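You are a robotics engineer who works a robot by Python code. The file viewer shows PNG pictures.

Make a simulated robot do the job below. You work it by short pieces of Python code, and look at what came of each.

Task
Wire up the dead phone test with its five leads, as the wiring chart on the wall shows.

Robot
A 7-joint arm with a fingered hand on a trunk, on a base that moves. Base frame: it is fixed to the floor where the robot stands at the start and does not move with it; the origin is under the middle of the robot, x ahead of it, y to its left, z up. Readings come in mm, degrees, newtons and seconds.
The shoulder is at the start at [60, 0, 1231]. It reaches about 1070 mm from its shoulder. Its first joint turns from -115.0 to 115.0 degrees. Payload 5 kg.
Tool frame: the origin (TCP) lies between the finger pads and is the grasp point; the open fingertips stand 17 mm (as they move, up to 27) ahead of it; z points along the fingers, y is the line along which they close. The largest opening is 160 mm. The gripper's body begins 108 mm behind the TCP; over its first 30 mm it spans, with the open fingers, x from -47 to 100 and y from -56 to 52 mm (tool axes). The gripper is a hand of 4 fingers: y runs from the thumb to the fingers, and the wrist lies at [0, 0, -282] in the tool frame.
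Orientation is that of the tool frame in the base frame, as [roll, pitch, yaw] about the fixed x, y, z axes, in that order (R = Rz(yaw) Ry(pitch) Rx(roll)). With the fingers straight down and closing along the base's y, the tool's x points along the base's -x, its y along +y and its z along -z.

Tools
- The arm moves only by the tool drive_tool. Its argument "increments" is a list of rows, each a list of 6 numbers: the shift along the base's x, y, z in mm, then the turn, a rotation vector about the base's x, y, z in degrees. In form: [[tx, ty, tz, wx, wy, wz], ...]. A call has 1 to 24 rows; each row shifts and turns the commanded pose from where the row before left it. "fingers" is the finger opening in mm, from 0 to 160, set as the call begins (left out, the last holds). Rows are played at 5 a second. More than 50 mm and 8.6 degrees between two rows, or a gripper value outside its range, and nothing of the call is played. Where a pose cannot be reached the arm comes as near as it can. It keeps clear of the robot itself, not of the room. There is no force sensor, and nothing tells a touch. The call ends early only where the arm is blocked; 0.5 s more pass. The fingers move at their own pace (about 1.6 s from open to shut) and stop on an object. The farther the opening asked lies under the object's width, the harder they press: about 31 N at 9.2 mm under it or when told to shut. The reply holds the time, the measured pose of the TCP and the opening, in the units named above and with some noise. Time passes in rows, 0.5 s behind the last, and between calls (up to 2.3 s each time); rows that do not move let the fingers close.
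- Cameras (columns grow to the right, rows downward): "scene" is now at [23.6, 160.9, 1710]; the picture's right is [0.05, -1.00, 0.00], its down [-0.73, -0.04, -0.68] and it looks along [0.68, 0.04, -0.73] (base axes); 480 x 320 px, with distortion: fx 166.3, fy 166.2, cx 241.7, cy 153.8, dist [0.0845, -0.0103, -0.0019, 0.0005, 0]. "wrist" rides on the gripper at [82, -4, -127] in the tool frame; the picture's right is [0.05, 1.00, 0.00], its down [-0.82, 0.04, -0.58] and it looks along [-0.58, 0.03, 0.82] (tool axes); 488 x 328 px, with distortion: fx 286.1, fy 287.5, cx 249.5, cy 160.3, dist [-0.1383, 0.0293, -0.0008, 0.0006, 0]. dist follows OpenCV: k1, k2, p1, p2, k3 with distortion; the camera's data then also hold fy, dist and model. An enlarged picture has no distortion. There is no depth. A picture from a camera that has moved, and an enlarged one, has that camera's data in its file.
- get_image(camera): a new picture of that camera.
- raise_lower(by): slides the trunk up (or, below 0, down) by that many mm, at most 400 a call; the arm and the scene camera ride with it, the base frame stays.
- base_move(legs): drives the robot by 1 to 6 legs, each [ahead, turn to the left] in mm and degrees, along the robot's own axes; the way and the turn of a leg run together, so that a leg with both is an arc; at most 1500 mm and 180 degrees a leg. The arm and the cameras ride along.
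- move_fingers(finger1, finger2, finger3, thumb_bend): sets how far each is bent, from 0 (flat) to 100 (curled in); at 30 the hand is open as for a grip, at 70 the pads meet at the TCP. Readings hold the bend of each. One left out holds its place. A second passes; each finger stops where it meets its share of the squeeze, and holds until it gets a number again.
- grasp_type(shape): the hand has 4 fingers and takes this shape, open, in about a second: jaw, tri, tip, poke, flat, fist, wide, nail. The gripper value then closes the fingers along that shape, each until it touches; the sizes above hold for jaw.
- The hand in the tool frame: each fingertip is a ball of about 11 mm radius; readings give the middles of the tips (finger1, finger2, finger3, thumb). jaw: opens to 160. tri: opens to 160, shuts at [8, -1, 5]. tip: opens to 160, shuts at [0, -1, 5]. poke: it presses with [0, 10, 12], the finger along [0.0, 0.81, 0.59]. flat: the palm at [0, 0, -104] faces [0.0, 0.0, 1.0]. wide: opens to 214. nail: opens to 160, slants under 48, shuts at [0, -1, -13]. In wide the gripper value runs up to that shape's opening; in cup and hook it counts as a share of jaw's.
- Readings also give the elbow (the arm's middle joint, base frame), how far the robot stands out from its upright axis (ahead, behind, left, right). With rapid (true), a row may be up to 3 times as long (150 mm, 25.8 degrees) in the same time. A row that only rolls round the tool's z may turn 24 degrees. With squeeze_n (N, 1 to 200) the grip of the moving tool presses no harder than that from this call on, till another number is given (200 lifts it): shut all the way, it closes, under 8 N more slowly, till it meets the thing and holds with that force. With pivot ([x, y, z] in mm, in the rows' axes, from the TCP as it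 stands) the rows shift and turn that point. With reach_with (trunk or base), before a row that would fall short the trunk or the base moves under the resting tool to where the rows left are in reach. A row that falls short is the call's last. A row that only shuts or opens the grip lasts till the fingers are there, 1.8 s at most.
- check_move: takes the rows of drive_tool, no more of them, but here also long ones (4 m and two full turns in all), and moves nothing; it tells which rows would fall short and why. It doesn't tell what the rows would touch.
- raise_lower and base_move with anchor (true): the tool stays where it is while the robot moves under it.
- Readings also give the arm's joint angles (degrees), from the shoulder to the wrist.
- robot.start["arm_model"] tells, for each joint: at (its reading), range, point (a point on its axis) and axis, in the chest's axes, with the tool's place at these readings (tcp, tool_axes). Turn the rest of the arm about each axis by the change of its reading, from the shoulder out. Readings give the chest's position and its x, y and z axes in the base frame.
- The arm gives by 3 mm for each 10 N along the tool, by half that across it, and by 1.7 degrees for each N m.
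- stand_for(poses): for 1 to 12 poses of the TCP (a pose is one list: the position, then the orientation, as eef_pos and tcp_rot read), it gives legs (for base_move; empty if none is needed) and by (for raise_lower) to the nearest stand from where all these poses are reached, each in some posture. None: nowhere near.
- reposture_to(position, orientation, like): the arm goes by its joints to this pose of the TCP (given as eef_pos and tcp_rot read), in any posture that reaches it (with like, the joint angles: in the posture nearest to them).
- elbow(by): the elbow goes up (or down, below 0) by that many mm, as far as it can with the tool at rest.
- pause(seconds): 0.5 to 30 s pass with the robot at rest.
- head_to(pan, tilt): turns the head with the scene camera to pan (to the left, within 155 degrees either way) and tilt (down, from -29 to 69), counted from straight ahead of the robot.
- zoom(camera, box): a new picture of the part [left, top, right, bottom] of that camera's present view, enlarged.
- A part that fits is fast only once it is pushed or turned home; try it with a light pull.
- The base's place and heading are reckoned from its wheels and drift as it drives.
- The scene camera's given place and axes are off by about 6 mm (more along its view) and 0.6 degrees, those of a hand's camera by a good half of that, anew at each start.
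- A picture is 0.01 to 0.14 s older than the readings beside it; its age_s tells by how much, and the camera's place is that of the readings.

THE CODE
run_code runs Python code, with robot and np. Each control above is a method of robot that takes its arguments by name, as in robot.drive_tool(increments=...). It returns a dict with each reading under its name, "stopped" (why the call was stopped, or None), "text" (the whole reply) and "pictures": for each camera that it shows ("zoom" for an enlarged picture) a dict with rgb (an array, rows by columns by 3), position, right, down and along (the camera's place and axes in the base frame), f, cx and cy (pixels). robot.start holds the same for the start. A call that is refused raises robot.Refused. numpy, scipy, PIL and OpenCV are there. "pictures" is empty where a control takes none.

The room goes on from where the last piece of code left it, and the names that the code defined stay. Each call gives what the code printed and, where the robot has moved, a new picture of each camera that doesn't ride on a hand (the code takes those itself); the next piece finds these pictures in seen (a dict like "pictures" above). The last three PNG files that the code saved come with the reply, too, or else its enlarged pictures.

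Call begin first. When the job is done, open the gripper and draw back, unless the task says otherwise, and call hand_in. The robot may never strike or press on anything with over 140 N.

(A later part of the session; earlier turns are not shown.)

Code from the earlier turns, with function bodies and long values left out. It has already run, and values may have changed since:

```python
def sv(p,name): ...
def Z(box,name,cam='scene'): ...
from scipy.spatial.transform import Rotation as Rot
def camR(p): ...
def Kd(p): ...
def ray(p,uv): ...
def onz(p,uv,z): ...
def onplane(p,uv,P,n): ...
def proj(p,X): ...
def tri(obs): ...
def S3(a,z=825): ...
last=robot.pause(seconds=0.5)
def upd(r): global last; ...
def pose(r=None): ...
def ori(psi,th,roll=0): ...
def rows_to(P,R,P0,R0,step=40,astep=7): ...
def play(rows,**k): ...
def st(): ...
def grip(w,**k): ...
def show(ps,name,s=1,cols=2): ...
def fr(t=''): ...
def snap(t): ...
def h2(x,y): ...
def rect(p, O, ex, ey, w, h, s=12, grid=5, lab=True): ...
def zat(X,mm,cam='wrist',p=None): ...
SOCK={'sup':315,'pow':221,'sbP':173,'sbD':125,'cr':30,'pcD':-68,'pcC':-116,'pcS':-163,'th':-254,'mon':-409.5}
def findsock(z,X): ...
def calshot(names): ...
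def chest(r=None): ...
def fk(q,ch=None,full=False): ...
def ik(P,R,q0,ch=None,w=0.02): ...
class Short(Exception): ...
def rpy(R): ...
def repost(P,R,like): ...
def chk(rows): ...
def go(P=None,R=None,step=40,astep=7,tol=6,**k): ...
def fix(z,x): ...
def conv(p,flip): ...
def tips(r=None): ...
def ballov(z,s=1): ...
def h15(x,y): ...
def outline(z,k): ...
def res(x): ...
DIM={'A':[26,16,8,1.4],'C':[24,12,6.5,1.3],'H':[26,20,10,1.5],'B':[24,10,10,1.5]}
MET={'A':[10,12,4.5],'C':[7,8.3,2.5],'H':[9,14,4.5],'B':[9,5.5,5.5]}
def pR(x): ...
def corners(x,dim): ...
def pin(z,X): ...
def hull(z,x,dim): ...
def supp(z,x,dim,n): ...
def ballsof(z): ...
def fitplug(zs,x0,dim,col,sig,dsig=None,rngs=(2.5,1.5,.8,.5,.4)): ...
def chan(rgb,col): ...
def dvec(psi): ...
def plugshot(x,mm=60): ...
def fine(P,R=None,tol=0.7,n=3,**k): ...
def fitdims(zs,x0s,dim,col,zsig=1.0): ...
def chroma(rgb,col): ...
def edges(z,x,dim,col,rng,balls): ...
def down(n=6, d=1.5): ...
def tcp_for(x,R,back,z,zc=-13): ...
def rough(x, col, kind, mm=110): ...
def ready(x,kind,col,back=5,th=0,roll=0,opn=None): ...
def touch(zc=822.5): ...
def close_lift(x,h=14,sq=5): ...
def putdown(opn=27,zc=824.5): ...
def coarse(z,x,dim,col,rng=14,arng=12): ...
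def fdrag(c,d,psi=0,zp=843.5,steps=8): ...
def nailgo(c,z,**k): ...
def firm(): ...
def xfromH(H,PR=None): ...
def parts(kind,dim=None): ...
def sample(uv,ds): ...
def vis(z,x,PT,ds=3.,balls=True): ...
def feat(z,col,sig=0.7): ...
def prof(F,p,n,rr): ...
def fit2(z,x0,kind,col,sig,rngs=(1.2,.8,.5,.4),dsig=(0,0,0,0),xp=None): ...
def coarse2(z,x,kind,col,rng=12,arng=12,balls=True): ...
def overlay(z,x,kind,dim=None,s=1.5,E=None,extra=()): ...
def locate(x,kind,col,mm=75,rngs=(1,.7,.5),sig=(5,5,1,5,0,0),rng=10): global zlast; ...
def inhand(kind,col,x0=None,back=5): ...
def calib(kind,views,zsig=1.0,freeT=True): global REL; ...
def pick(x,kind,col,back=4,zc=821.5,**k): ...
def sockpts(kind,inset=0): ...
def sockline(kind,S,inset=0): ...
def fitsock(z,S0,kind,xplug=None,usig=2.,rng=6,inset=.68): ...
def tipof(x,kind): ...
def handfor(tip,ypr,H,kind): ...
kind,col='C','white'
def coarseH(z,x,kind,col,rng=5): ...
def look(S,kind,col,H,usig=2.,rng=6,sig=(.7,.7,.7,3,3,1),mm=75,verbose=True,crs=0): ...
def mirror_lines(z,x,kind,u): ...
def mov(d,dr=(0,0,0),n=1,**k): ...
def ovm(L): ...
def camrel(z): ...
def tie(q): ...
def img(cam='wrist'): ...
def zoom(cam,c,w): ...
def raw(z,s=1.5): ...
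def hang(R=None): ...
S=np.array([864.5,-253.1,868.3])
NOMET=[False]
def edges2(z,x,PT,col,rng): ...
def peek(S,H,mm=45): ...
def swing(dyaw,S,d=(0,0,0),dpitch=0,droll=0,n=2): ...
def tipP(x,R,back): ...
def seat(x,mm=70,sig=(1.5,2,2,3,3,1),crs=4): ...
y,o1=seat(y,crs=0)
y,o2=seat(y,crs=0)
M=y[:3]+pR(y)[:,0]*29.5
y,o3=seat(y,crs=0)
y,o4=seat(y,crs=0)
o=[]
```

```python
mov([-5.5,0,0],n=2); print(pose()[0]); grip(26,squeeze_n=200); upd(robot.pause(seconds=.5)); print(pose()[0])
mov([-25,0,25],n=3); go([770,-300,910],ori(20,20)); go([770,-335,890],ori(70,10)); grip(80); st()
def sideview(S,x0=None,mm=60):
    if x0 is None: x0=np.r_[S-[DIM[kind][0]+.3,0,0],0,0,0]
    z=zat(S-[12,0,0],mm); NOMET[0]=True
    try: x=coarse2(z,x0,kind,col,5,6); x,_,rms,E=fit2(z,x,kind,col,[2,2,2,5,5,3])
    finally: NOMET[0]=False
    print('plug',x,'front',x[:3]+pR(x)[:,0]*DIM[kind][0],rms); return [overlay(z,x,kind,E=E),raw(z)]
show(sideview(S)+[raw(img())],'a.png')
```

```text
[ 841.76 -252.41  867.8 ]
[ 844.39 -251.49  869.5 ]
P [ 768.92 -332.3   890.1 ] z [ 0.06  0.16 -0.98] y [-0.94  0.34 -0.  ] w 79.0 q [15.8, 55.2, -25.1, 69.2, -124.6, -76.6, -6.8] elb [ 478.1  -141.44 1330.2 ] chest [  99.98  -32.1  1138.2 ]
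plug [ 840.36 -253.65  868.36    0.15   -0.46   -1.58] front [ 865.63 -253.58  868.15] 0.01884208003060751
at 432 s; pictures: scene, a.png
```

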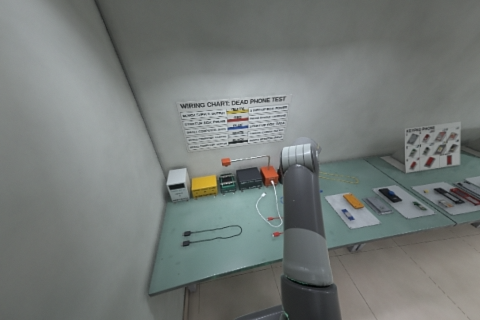

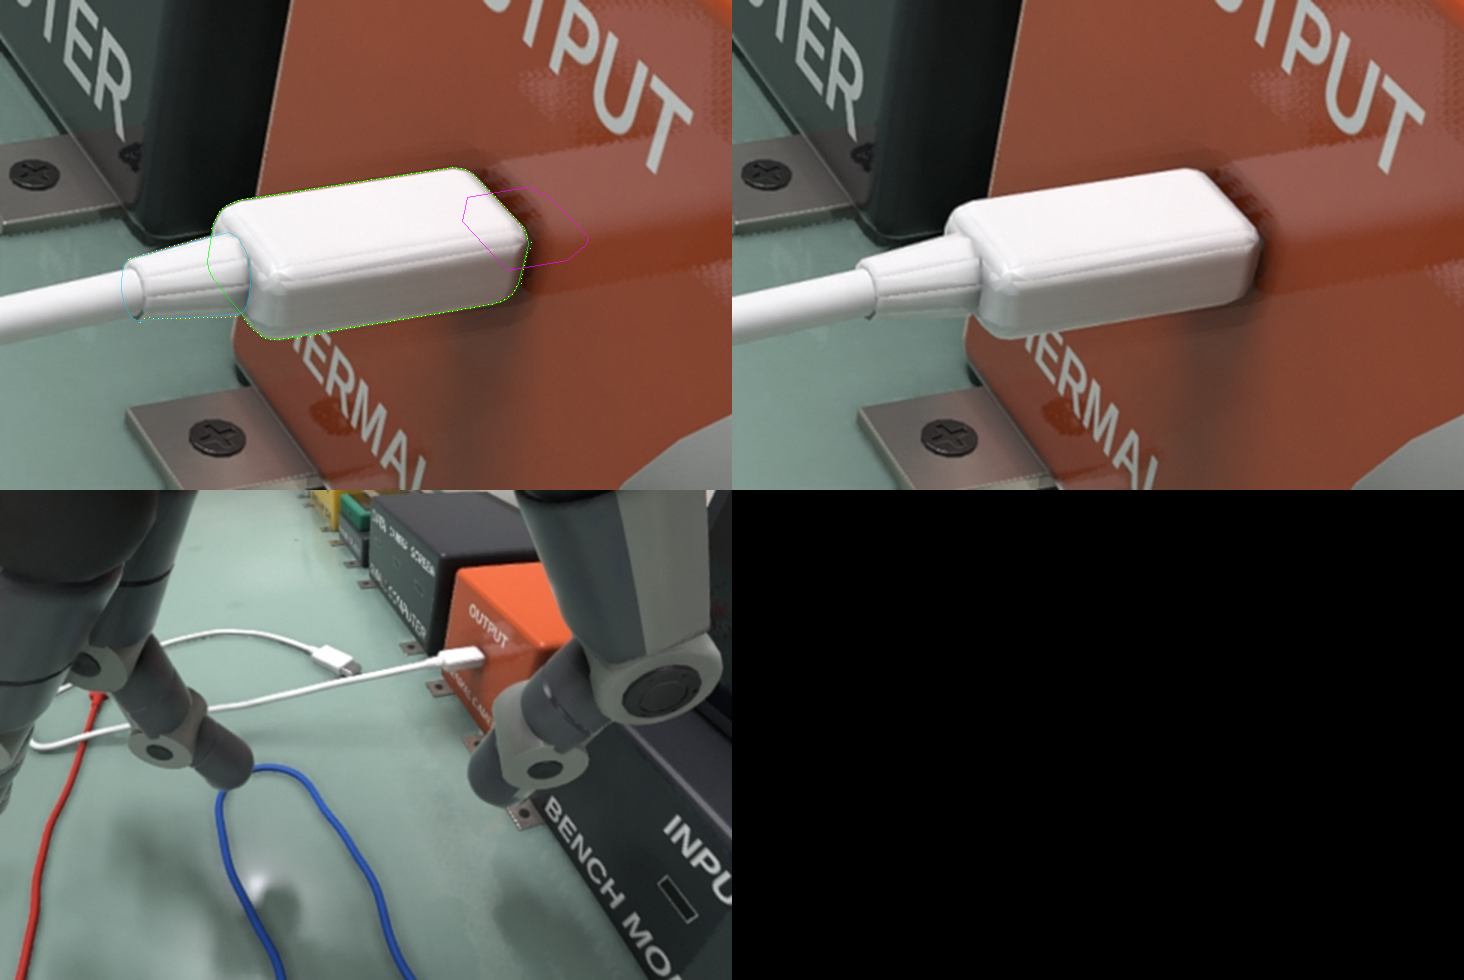

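```python
def overview(c=(660,-120),w=560,h=400,s=2.2,P=None,zz=1080):
    grip(160,squeeze_n=200)
    P0=pose()[0]
    if P0[2]<940: go([P0[0],P0[1],950])
    go(P if P is not None else [c[0]-150,c[1],zz],ori(0,0)); p=img()
    return p,rect(p,[c[0],c[1],826],[0,-1,0],[1,0,0],w,h,s,50)
p,o=overview(P=[560,-130,1060]); st(); show([o],'a.png')
```

```text
P [ 560.43 -128.68 1059.7 ] z [ 0.  0. -1.] y [0. 1. 0.] w 159.6 q [-37.2, 4.8, -52.2, 119.8, -157.2, -67.1, 90.8] elb [ 222.13  -25.42 1522.8 ] chest [  98.78  -34.12 1138.3 ]
at 437 s; pictures: scene, a.png
```

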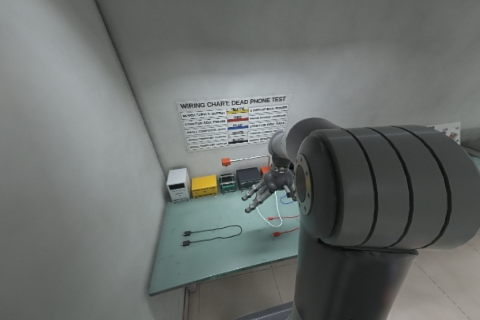

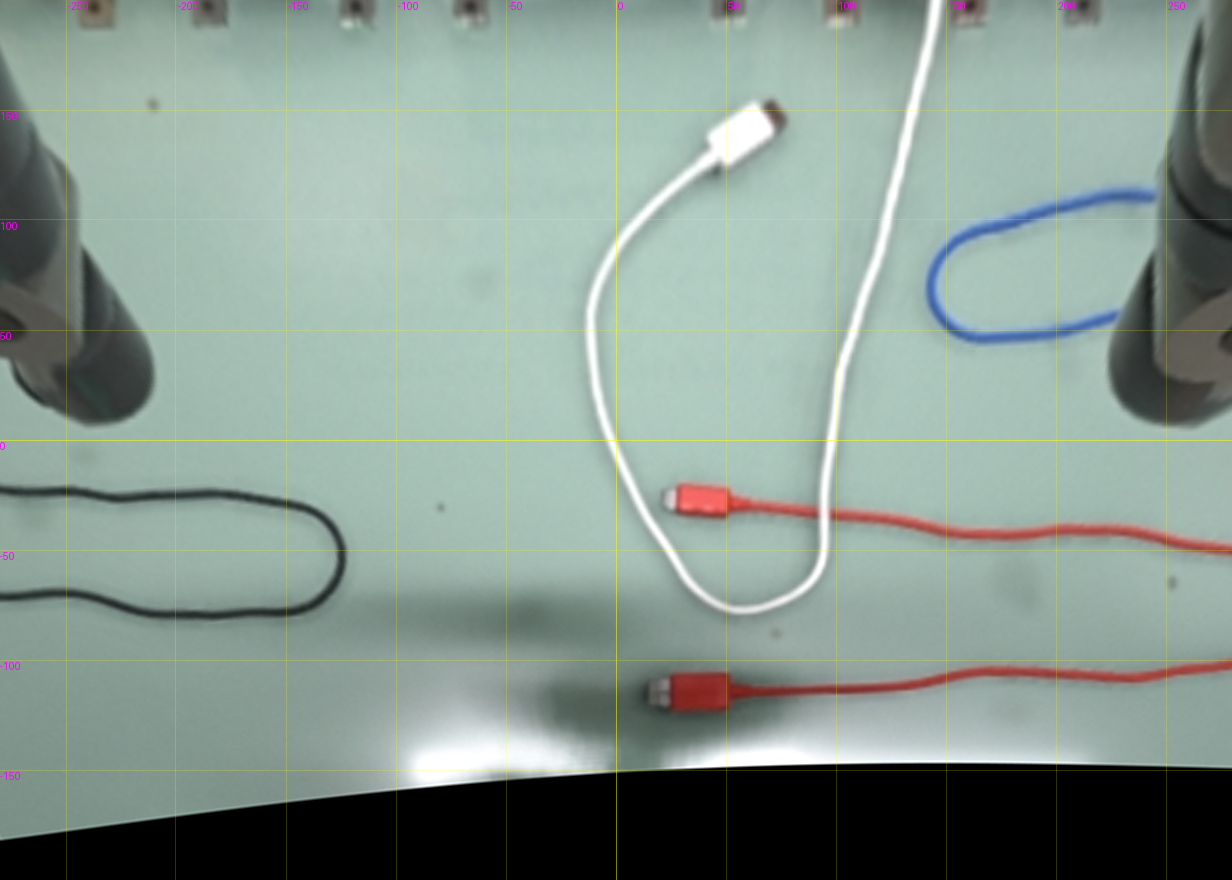

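```python
def ready(x,kind,col,back=5,th=0,roll=0,opn=None,dpsi=0,zhi=848):
    x=np.array(x,float); R=ori(x[3]+dpsi,th,roll)
    if opn is None: opn=DIM[kind][1]+10.5
    if last['shape']!='nail': upd(robot.grasp_type(shape='nail'))
    if abs(last['width']-opn)>3.5: grip(opn,squeeze_n=200)
    if pose()[0][2]>875: go(tcp_for(x,R,back,875),R)
    go(tcp_for(x,R,back,zhi),R)
    x,rms,o1=locate(x,kind,col); print('loc',x,rms)
    R=ori(x[3]+dpsi,th,roll); go(tcp_for(x,R,back,835),R)
    for i in range(2):
        x,rms,o2=locate(x,kind,col,rng=4); d=tcp_for(x,R,back,0)-pose()[0]; d[2]=0; print('loc',x,rms,'off',d[:2])
        dy=(x[3]+dpsi-hang()[0]+180)%360-180
        if np.linalg.norm(d)<0.8 and abs(dy)<1: break
        mov(d,(0,0,dy))
    return x,o2
grip(26); go([700,-130,930],ori(60,0)); go([740,-150,920],ori(140,0)); st()
kind,col='A','white'
x,rms,o=locate([790,-165,0,-55,0,0],kind,col); print(x,rms); show([o,raw(img())],'a.png')
```

```text
P [ 740.73 -154.09  921.3 ] z [-0.  0. -1.] y [-0.64 -0.77  0.  ] w 26.9 q [-5.3, 39.4, -23.0, 92.0, -145.0, -61.5, -58.1] elb [ 433.79  -25.63 1414.7 ] chest [  98.81  -34.35 1138.5 ]
[ 790.31 -165.31  824.94  -55.36    0.      0.  ] 0.014761955919875204
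at 445 s; pictures: scene, a.png
```

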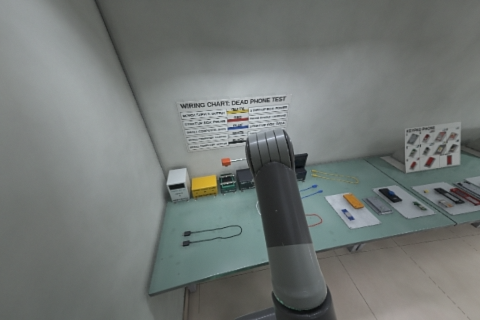

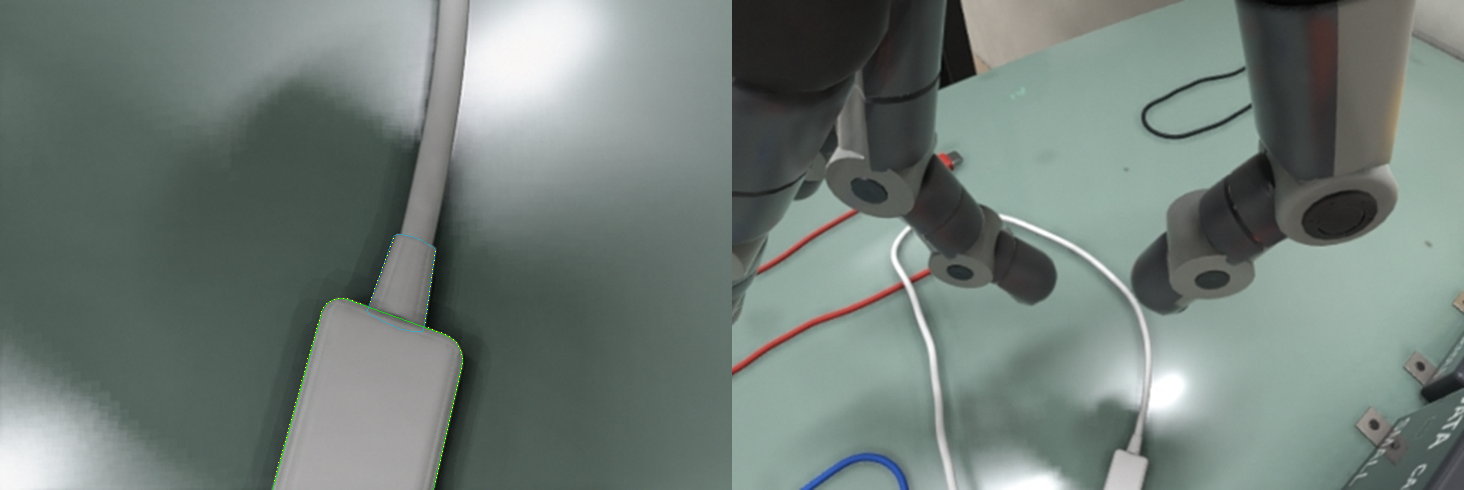

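```python
upd(robot.grasp_type(shape='nail')); grip(28)
x,o=ready(x,kind,col,back=7,dpsi=198)
touch(822); g0=plugshot(x,70); print(hang())
x,g1,g2=close_lift(x); print(hang())
show([o,raw(g0),raw(g1),raw(g2)],'a.png')
```

```text
loc [ 788.56 -164.96  826.93  -55.58    0.      0.  ] 0.015976035150348327
loc [ 789.35 -164.7   825.55  -55.53    0.      0.  ] 0.028924687339403933 off [0.58 0.6 ]
loc [ 788.41 -165.61  825.17  -55.44    0.      0.  ] 0.028402683918752364 off [ 0.31 -0.53]
touch z 821.9 roll -0.2
[142.5  -0.2  -0.2]
shut nail 8.8 [[30.7, 108.4, -3.8], [0.4, 13.1, -12.1], [-30.0, 109.2, -3.3], [0.3, -18.8, -13.6]] [15.0, 73.0, 16.0, 57.0]
lift nail 8.0 [[30.1, 100.6, 2.2], [0.8, 12.9, -10.7], [-29.7, 99.6, 2.1], [0.2, -19.4, -12.9]] [23.0, 73.0, 23.0, 58.0]
[142.3  -0.   -0.1]
at 457 s; pictures: scene, a.png
```

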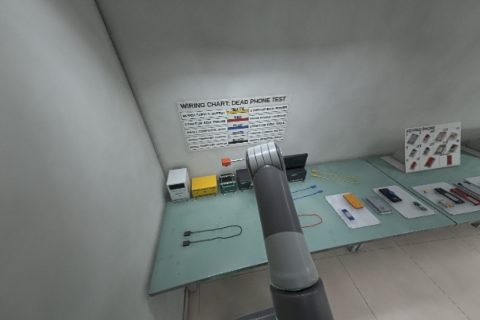

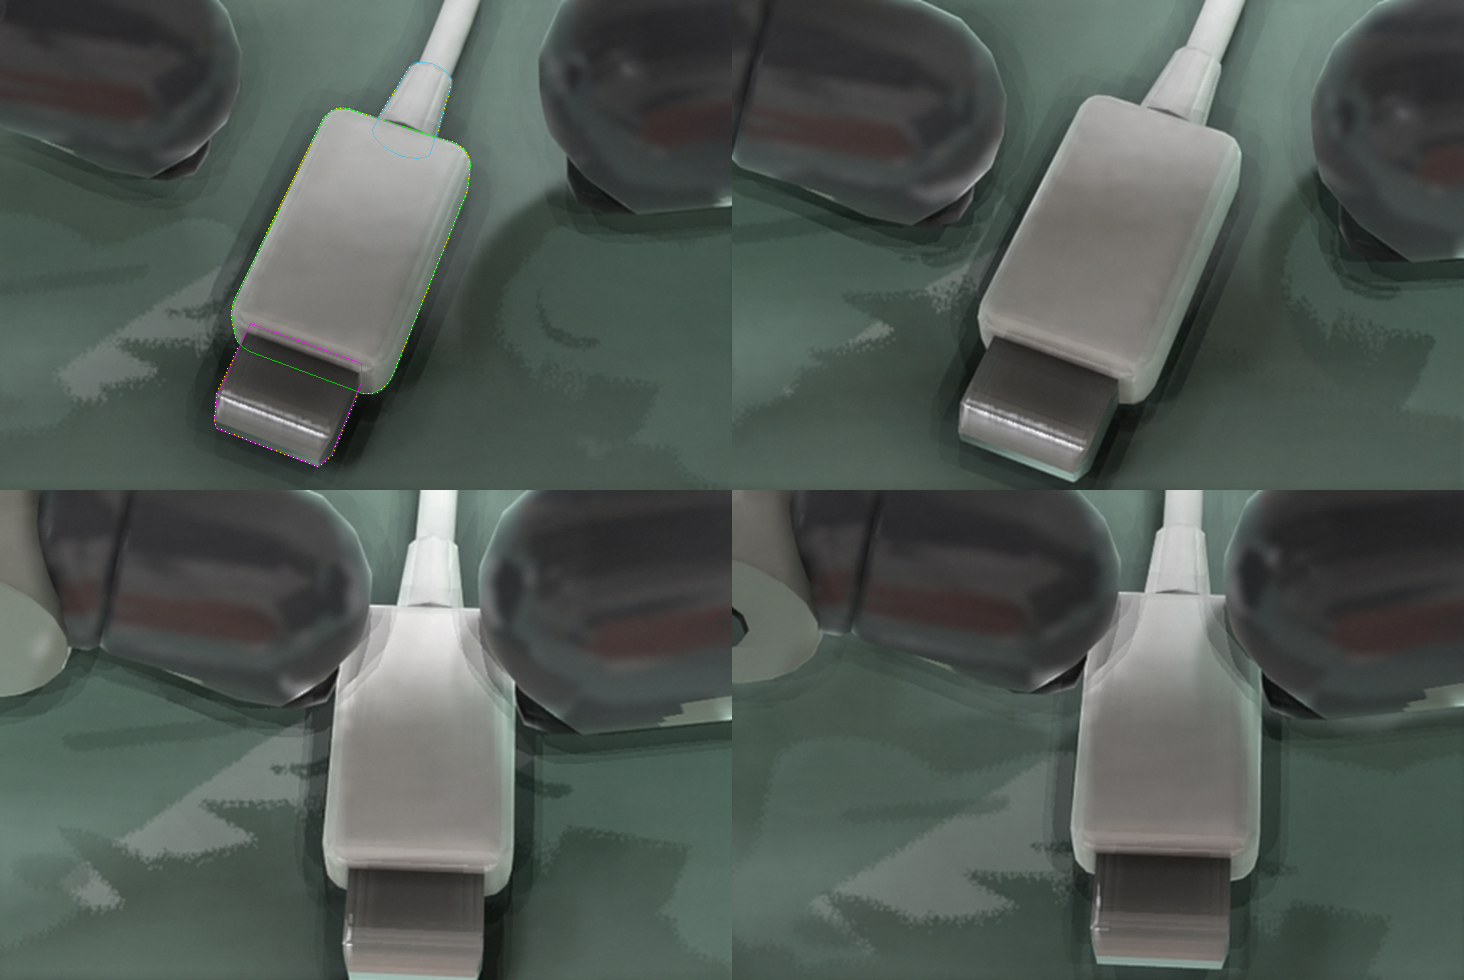

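```python
firm(); go(pose()[0]+[-15,5,50],step=15)
go([740,-40,1000],ori(180,0),step=20,astep=5); a=img('scene')
go([720,160,960],ori(222,0),step=20,astep=5); b=img('scene'); st()
go([718,165,860],step=15)
putdown(28,823); x=np.r_[pose()[0][:2]-7*dvec(42)[:2],827,42,0,0]
c=img(); s=img('scene')
show([raw(c),raw(zat([700,-50,825],700,'scene',s))],'a.png')
```

```text
firm w=3.5 fingers 131.8 [[30.6, 124.7, -14.4], [0.4, 13.3, -12.2], [-30.4, 124.0, -14.0], [0.6, -18.8, -12.4]] [0.0, 73.0, 1.0, 59.0]
P [719.51 158.81 961.1 ] z [ 0.  0. -1.] y [ 0.67 -0.75  0.  ] w 132.0 q [-33.8, 35.2, -20.0, 91.3, -148.4, -65.4, -104.8] elb [ 377.52   94.78 1429.4 ] chest [  98.59  -34.06 1138.2 ]
touch z 825.7 roll -0.0
at 473 s; pictures: scene, a.png
```

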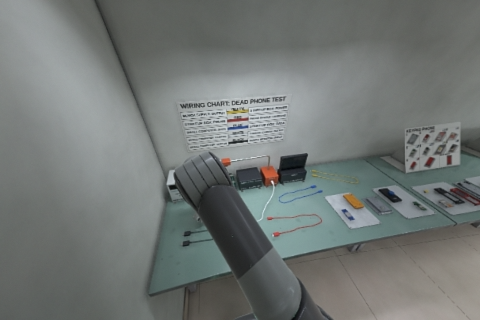

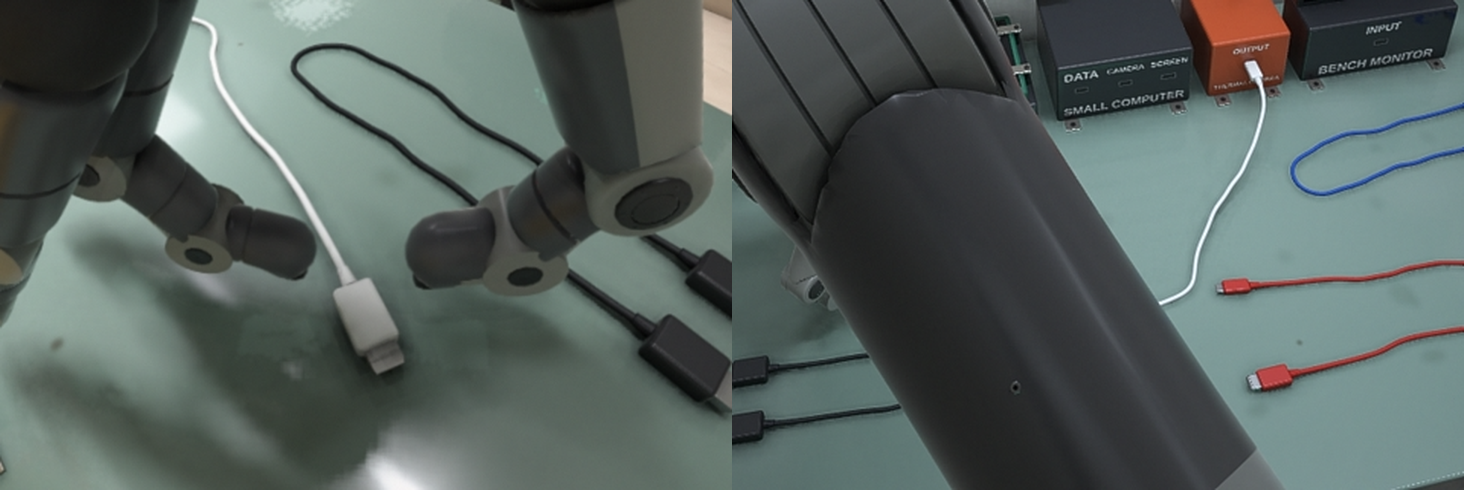

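```python
xW=x.copy()
go([700,140,920]); go([650,-100,920],ori(120,0)); kind,col='C','red'
def pick(x,kind,col,back=4,zc=821.5,fit=True,**k):
    x,o=ready(x,kind,col,back=back,**k)
    touch(zc); g0=plugshot(x,70)
    x,g1,g2=close_lift(x)
    if last['width']<(DIM[kind][1]-11): show([o,raw(g0),raw(g1),raw(g2)],'a.png'); raise Short('missed')
    firm()
    if not fit: show([o,raw(g0),raw(g1),raw(plugshot(x,70))],'a.png'); return None
    xh,H,o1,_=inhand(kind,col,back=back+1)
    show([o,raw(g0),raw(g1),o1],'a.png'); return H
def inhand(kind,col,x0=None,back=5):
    P,R=pose(); first=x0 is None
    if first: x0=xfromH((np.array([back,-1.5,-4.]),np.diag([-1,1,-1.])))
    p=img(); z=zat(x0[:3]+pR(x0)[:,0]*15,75,p=p)
    if first: x0=coarseH(z,x0,kind,col,4)
    xh,_,rms,E=fit2(z,x0,kind,col,[2,2,2,4,3,2],rngs=(1.5,1,.6,.4,.3)); P,R=z['pose']
    H=(R.T@(xh[:3]-P),R.T@pR(xh)); e=Rot.from_matrix(np.diag([-1,1,-1.])@H[1]).as_euler('ZYX',degrees=True)
    print('in hand rear',H[0],'tip',H[0]+H[1][:,0]*(DIM[kind][0]+MET[kind][0]),'yaw,pitch,roll',e*[1,-1,1],'rms %.3f'%rms)
    return xh,H,overlay(z,xh,kind,E=E),z
H=pick([631,-171,0,85,0,0],kind,col,back=8)
go(pose()[0]+[-10,0,25],step=15); go([495,-160,860],ori(105,0),step=15,astep=4)
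putdown(24,822); show([raw(img()),raw(zat([600,-250,825],700,'scene'))],'b.png')
```

```text
loc [ 634.07 -167.92  824.79   83.33    0.      0.  ] 0.025986380227757244
loc [ 632.7  -169.21  825.57   83.19    0.      0.  ] 0.018504038258084613 off [ 0.12 -0.47]
touch z 821.7 roll 0.0
shut nail 5.1 [[29.9, 110.0, -3.2], [-0.3, 11.9, -11.7], [-29.5, 109.8, -2.9], [0.5, -17.1, -13.6]] [15.0, 74.0, 15.0, 59.0]
lift nail 5.1 [[30.6, 100.0, 2.4], [-0.3, 11.9, -11.7], [-30.1, 100.7, 1.4], [0.5, -17.1, -13.6]] [22.0, 74.0, 22.0, 59.0]
firm w=1.6 fingers 131.0 [[30.6, 125.7, -16.0], [0.1, 12.0, -11.1], [-30.2, 127.0, -17.4], [0.0, -17.3, -13.2]] [0.0, 74.0, 0.0, 59.0]
in hand rear [ 9.46 -2.27 -1.48] tip [-22.61  -2.13  -1.85] yaw,pitch,roll [0.25 0.67 0.22] rms 0.021
touch z 823.2 roll -0.1
at 497 s; pictures: scene, a.png, b.png
```

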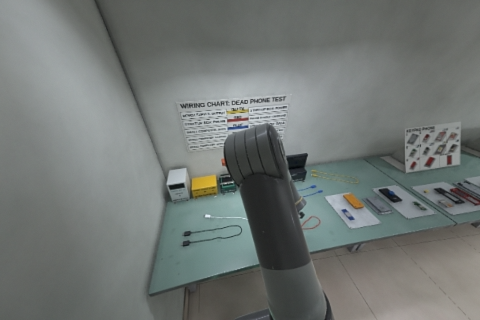

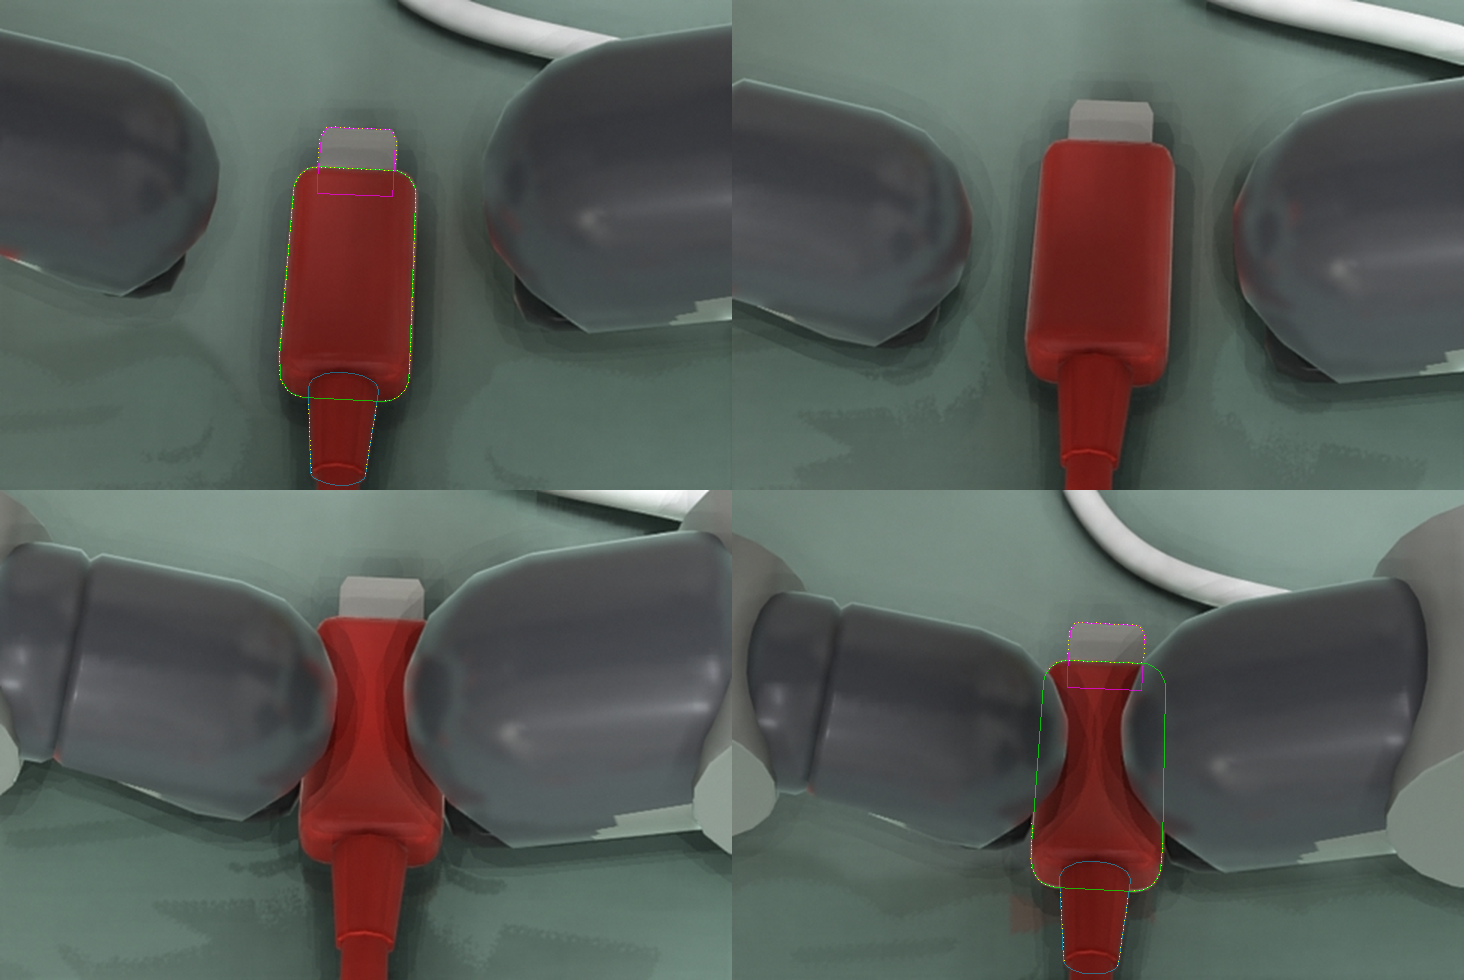

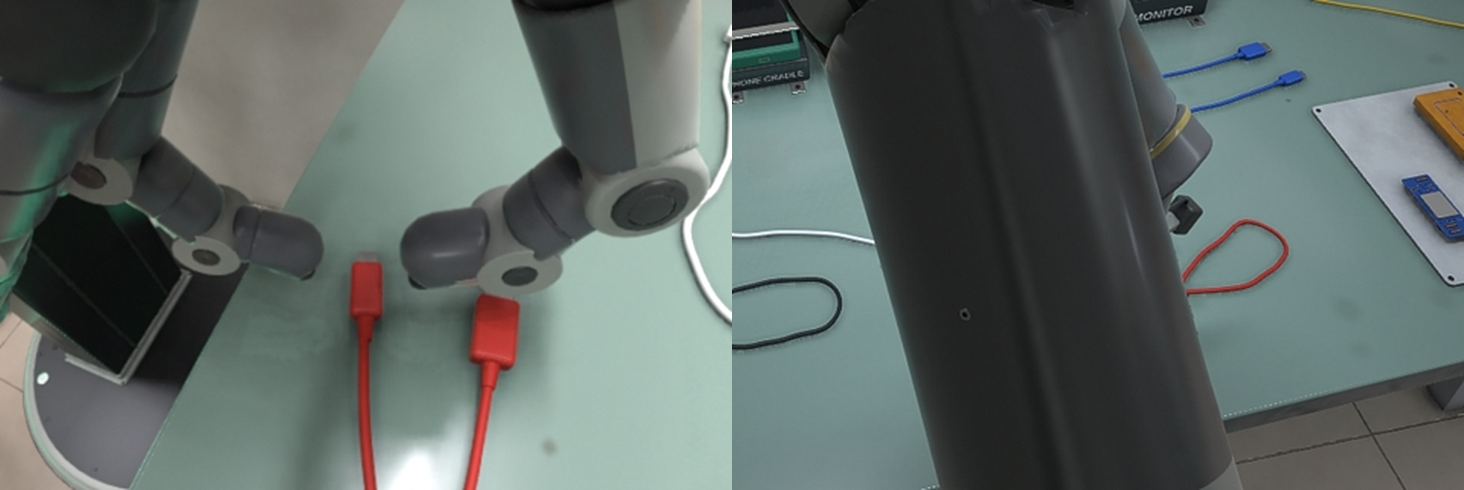

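```python
ZT=821.5
go([520,-150,920]); go([670,130,900],ori(50,0)); kind,col='A','white'
x,rms,o=locate([713,160,0,55,0,0],kind,col,mm=100,rng=20); print(x,rms); show([o,raw(img())],'b.png')
if rms<0.06: H=pick(x,kind,col,back=3.5,zc=821)
```

```text
[719.   160.02 823.78  68.23   0.     0.  ] 0.04070443908902366
loc [717.94 159.01 826.18  68.64   0.     0.  ] 0.023404386574816395
loc [716.82 158.24 826.17  68.47   0.     0.  ] 0.022678667878544126 off [-0.08  0.67]
touch z 820.4 roll -0.1
shut nail 10.4 [[30.5, 115.9, -7.4], [0.1, 12.7, -12.6], [-30.2, 109.8, -4.5], [0.0, -19.9, -14.2]] [9.0, 73.0, 14.0, 57.0]
lift nail 10.3 [[30.4, 110.3, -2.8], [0.1, 12.7, -12.6], [-29.5, 101.4, 2.0], [0.0, -19.9, -14.2]] [13.0, 73.0, 22.0, 57.0]
firm w=7.4 fingers 117.6 [[29.1, 110.0, -3.1], [0.1, 12.7, -12.6], [-30.7, 126.2, -16.3], [0.0, -18.9, -12.9]] [13.0, 73.0, 0.0, 58.0]
in hand rear [ 4.65 -2.59 -4.14] tip [-33.02  -2.4   -3.91] yaw,pitch,roll [ 0.29 -0.35 11.67] rms 0.030
at 511 s; pictures: scene, b.png, a.png
```

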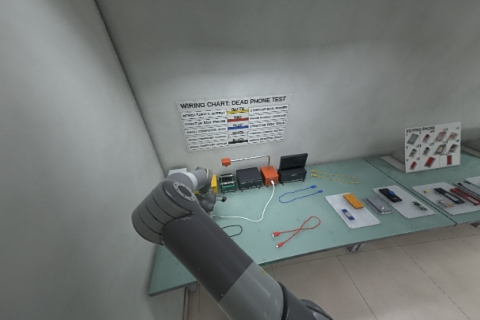

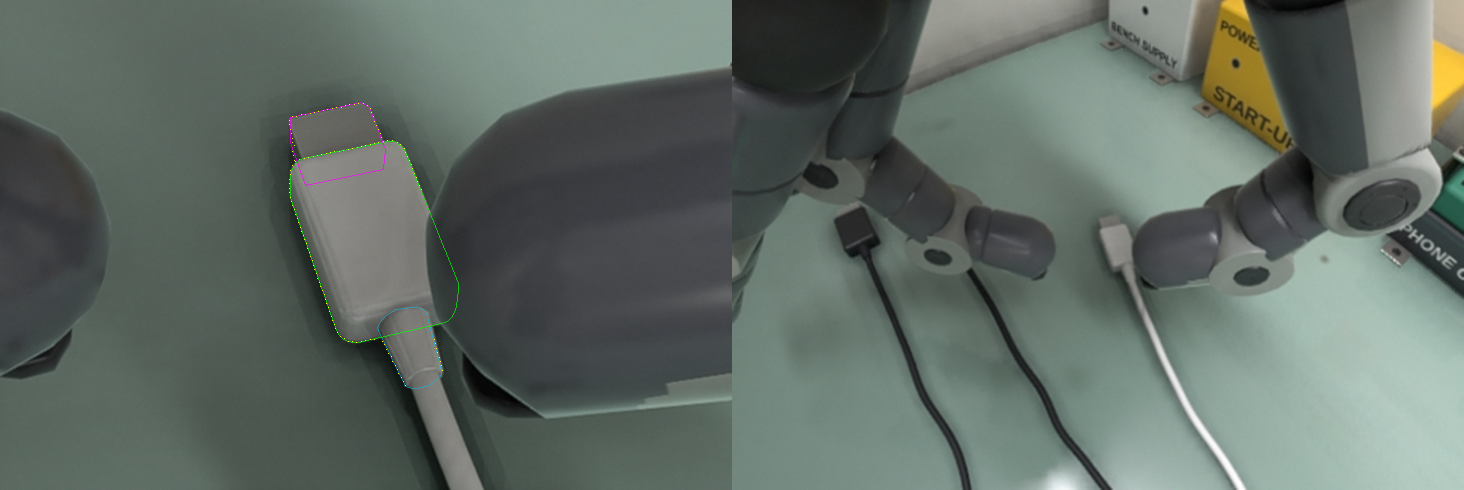

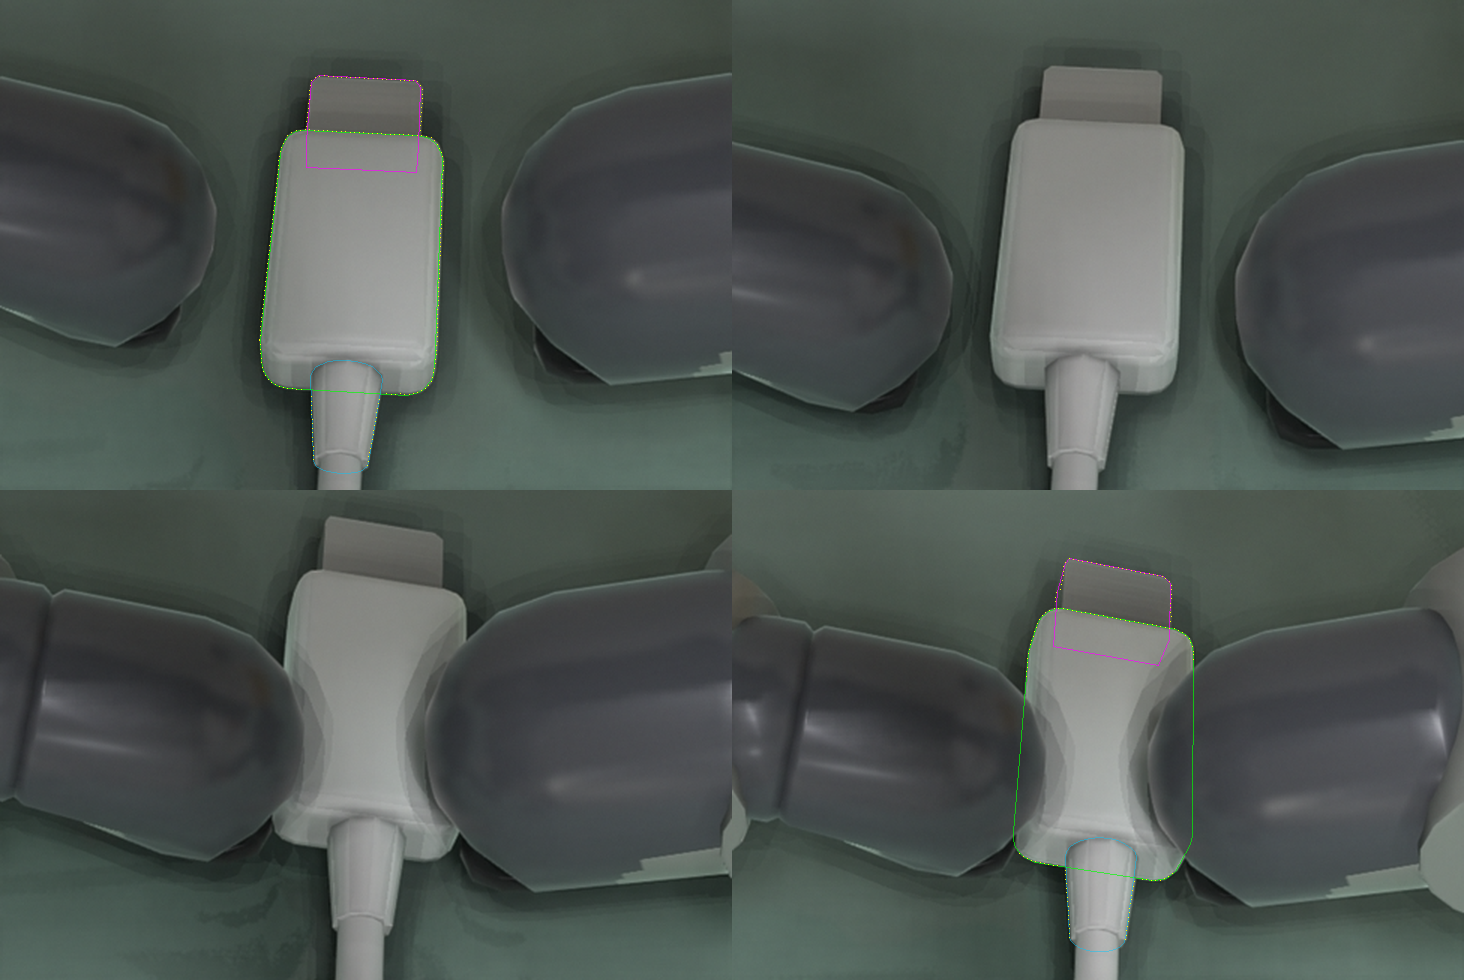

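```python
go(pose()[0]+[0,0,30],step=15); upd(robot.move_fingers(finger1=0)); fr()
go([745,30,880],ori(30,0),step=15,astep=4); go([745,20,850],step=15)
putdown(28,824); x=xfromH(H)
def pick(x,kind,col,back=4,dz=1.2,fit=True,**k):
    x,o=ready(x,kind,col,back=back,**k)
    touch(x[2]-DIM[kind][2]/2+dz); g0=plugshot(x,70)
    x,g1,g2=close_lift(x)
    if last['width']<(DIM[kind][1]-11.5): show([o,raw(g0),raw(g1),raw(g2)],'a.png'); raise Short('missed')
    mov([0,0,10]); x[2]+=10; firm()
    if not fit: show([o,raw(g0),raw(g1),raw(plugshot(x,70))],'a.png'); return None
    xh,H,o1,_=inhand(kind,col,back=back+1)
    show([o,raw(g0),raw(g1),o1],'a.png'); return H
x,rms,o=locate(x,kind,col,mm=100,rng=15); print(x,rms); show([o,raw(img())],'b.png')
if rms<0.06: H=pick(x,kind,col,back=3.5)
```

```text
fingers 117.6 [[29.1, 110.0, -3.1], [0.1, 12.7, -12.6], [-30.7, 126.2, -16.3], [0.0, -18.9, -12.9]] [13.0, 73.0, 0.0, 58.0]
touch z 824.6 roll -0.0
[742.67  15.6  826.07  33.79   0.     0.  ] 0.027785158911588427
loc [742.94  15.27 825.53  33.39   0.     0.  ] 0.0374776992124448
loc [743.47  15.85 825.73  33.15   0.     0.  ] 0.03231049770549892 off [-0.27 -0.59]
touch z 822.5 roll 0.2
shut nail 9.7 [[29.2, 111.8, -5.3], [0.0, 14.3, -11.3], [-30.5, 112.4, -3.8], [1.2, -19.2, -13.8]] [12.0, 73.0, 12.0, 57.0]
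lift nail 9.4 [[30.8, 104.5, -0.1], [-0.6, 13.1, -12.5], [-30.4, 103.1, 0.0], [1.2, -19.2, -13.8]] [18.0, 73.0, 20.0, 57.0]
firm w=4.6 fingers 133.1 [[30.0, 125.9, -16.2], [0.0, 12.9, -10.7], [-30.5, 124.5, -15.3], [0.6, -19.8, -13.5]] [0.0, 73.0, 1.0, 58.0]
in hand rear [ 4.67 -2.39 -2.09] tip [-33.01  -2.23  -1.88] yaw,pitch,roll [ 0.25 -0.33  1.16] rms 0.026
at 531 s; pictures: scene, b.png, a.png
```

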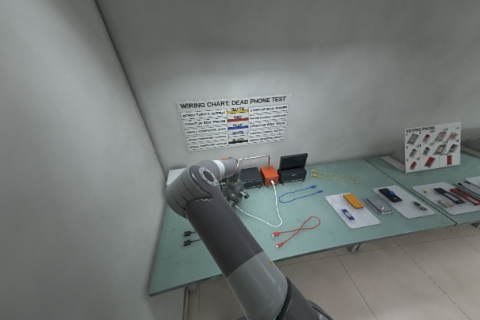

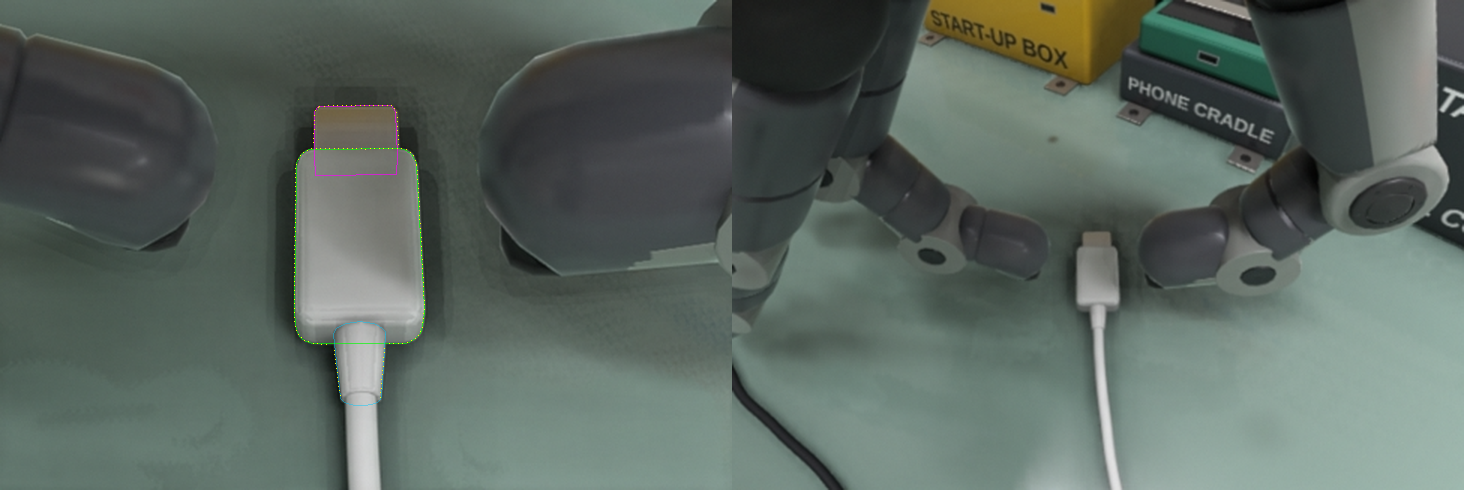

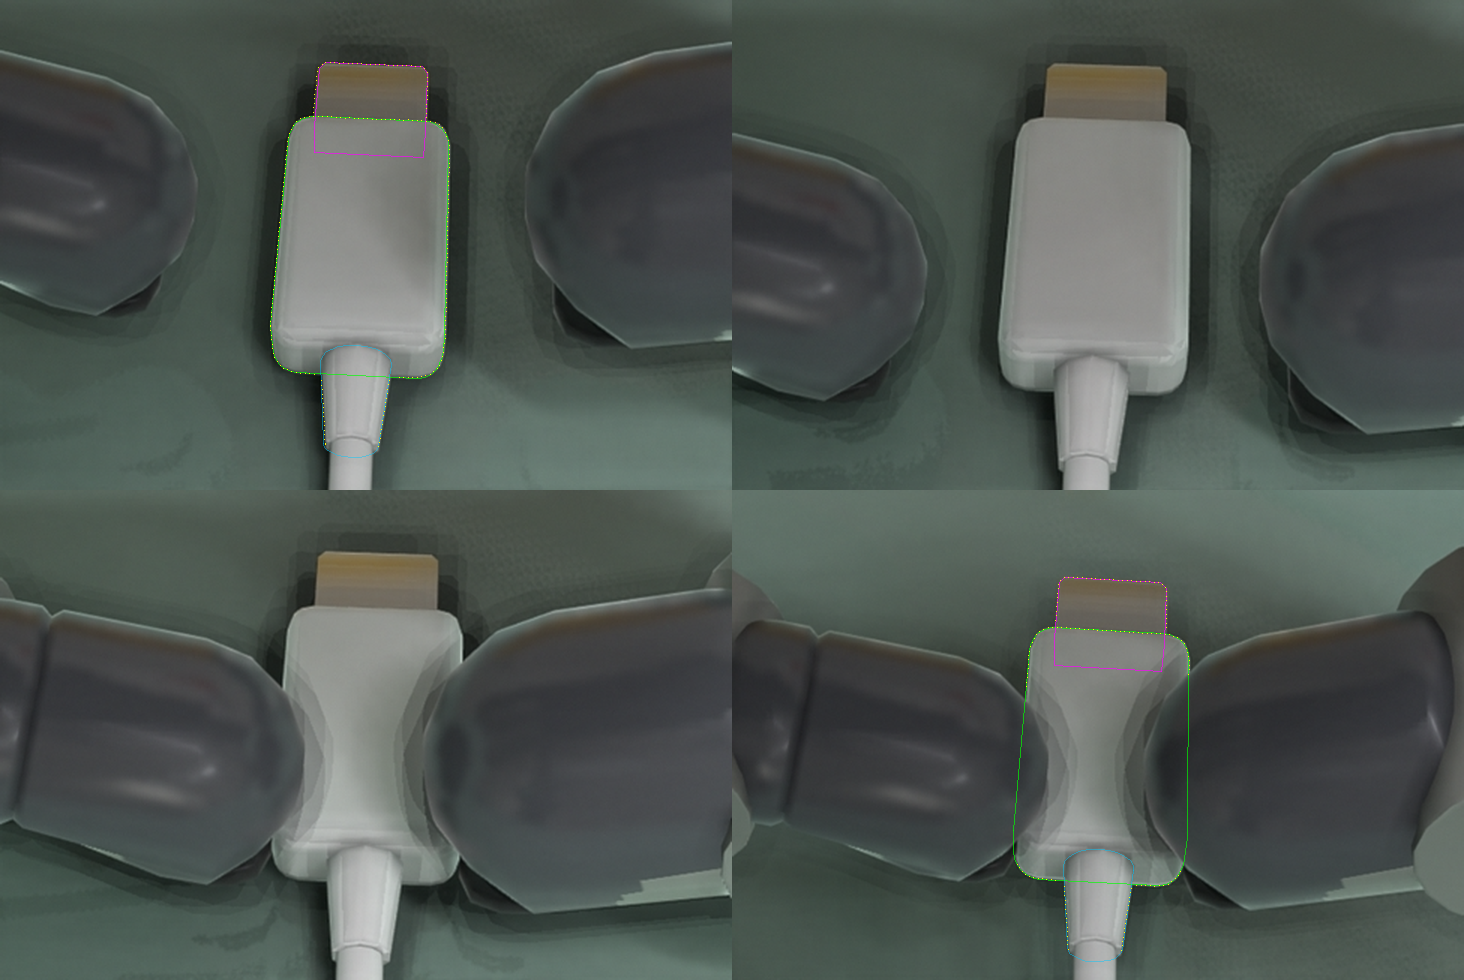

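```python
UF=864.8
def SK(n): return np.array([UF,SOCK[n]+0.6,868.5])
def approach(S,H,ypr,stand=3.0):
    d=dvec(ypr[0])
    P,R=handfor(S-45*d,ypr,H,kind); go(P,R,step=15,astep=5)
    P,R=handfor(S-11*d,ypr,H,kind); go(P,R,step=12); upd(robot.pause(seconds=.5))
    L=look(S,kind,col,H,crs=2); o=L['o']
    da=np.array(ypr)-L['x'][3:]
    swing(da[0],tipof(L['x'],kind),d=-L['e']-6.5*d,dpitch=np.clip(da[1],-3,3)*.6,droll=np.clip(da[2],-4,4)*.7); L=look(L['S'],kind,col,L['H'],rng=4)
    mov(-L['e']-stand*d); L=look(L['S'],kind,col,L['H'],rng=4)
    show(o+[L['o'][1],raw(L['z2'])],'a.png'); print(hang()); return L
go(pose()[0]+[0,0,35],step=15); go([770,-110,875],ori(8,0),step=15,astep=4)
L=approach(SK('pcC'),H,[5.5,0,0]); show([img()],'b.png',1.5)
```

```text
TCP [ 822.04 -117.17  866.4 ] sock [ 865.63 -112.75  868.42] n 144 tip-sock [-10.53  -3.6    0.28] ypr [5.48 0.28 0.09] tip in hand [-33.01  -2.23  -2.01] rms 0.026 0.016
TCP [ 826.12 -114.41  867.3 ] sock [ 865.7  -112.88  869.48] n 144 tip-sock [-6.55 -0.74 -0.12] ypr [ 5.45 -0.26  0.63] tip in hand [-32.97  -2.24  -2.02] rms 0.024 0.018
TCP [ 828.18 -113.94  866.5 ] sock [ 864.19 -113.02  869.22] n 99 tip-sock [-3.11 -0.13 -0.59] ypr [ 5.43 -0.57  1.04] tip in hand [-32.83  -2.24  -2.09] rms 0.022 0.017
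[ 5.2 -0.  -1.1]
at 538 s; pictures: scene, a.png, b.png
```

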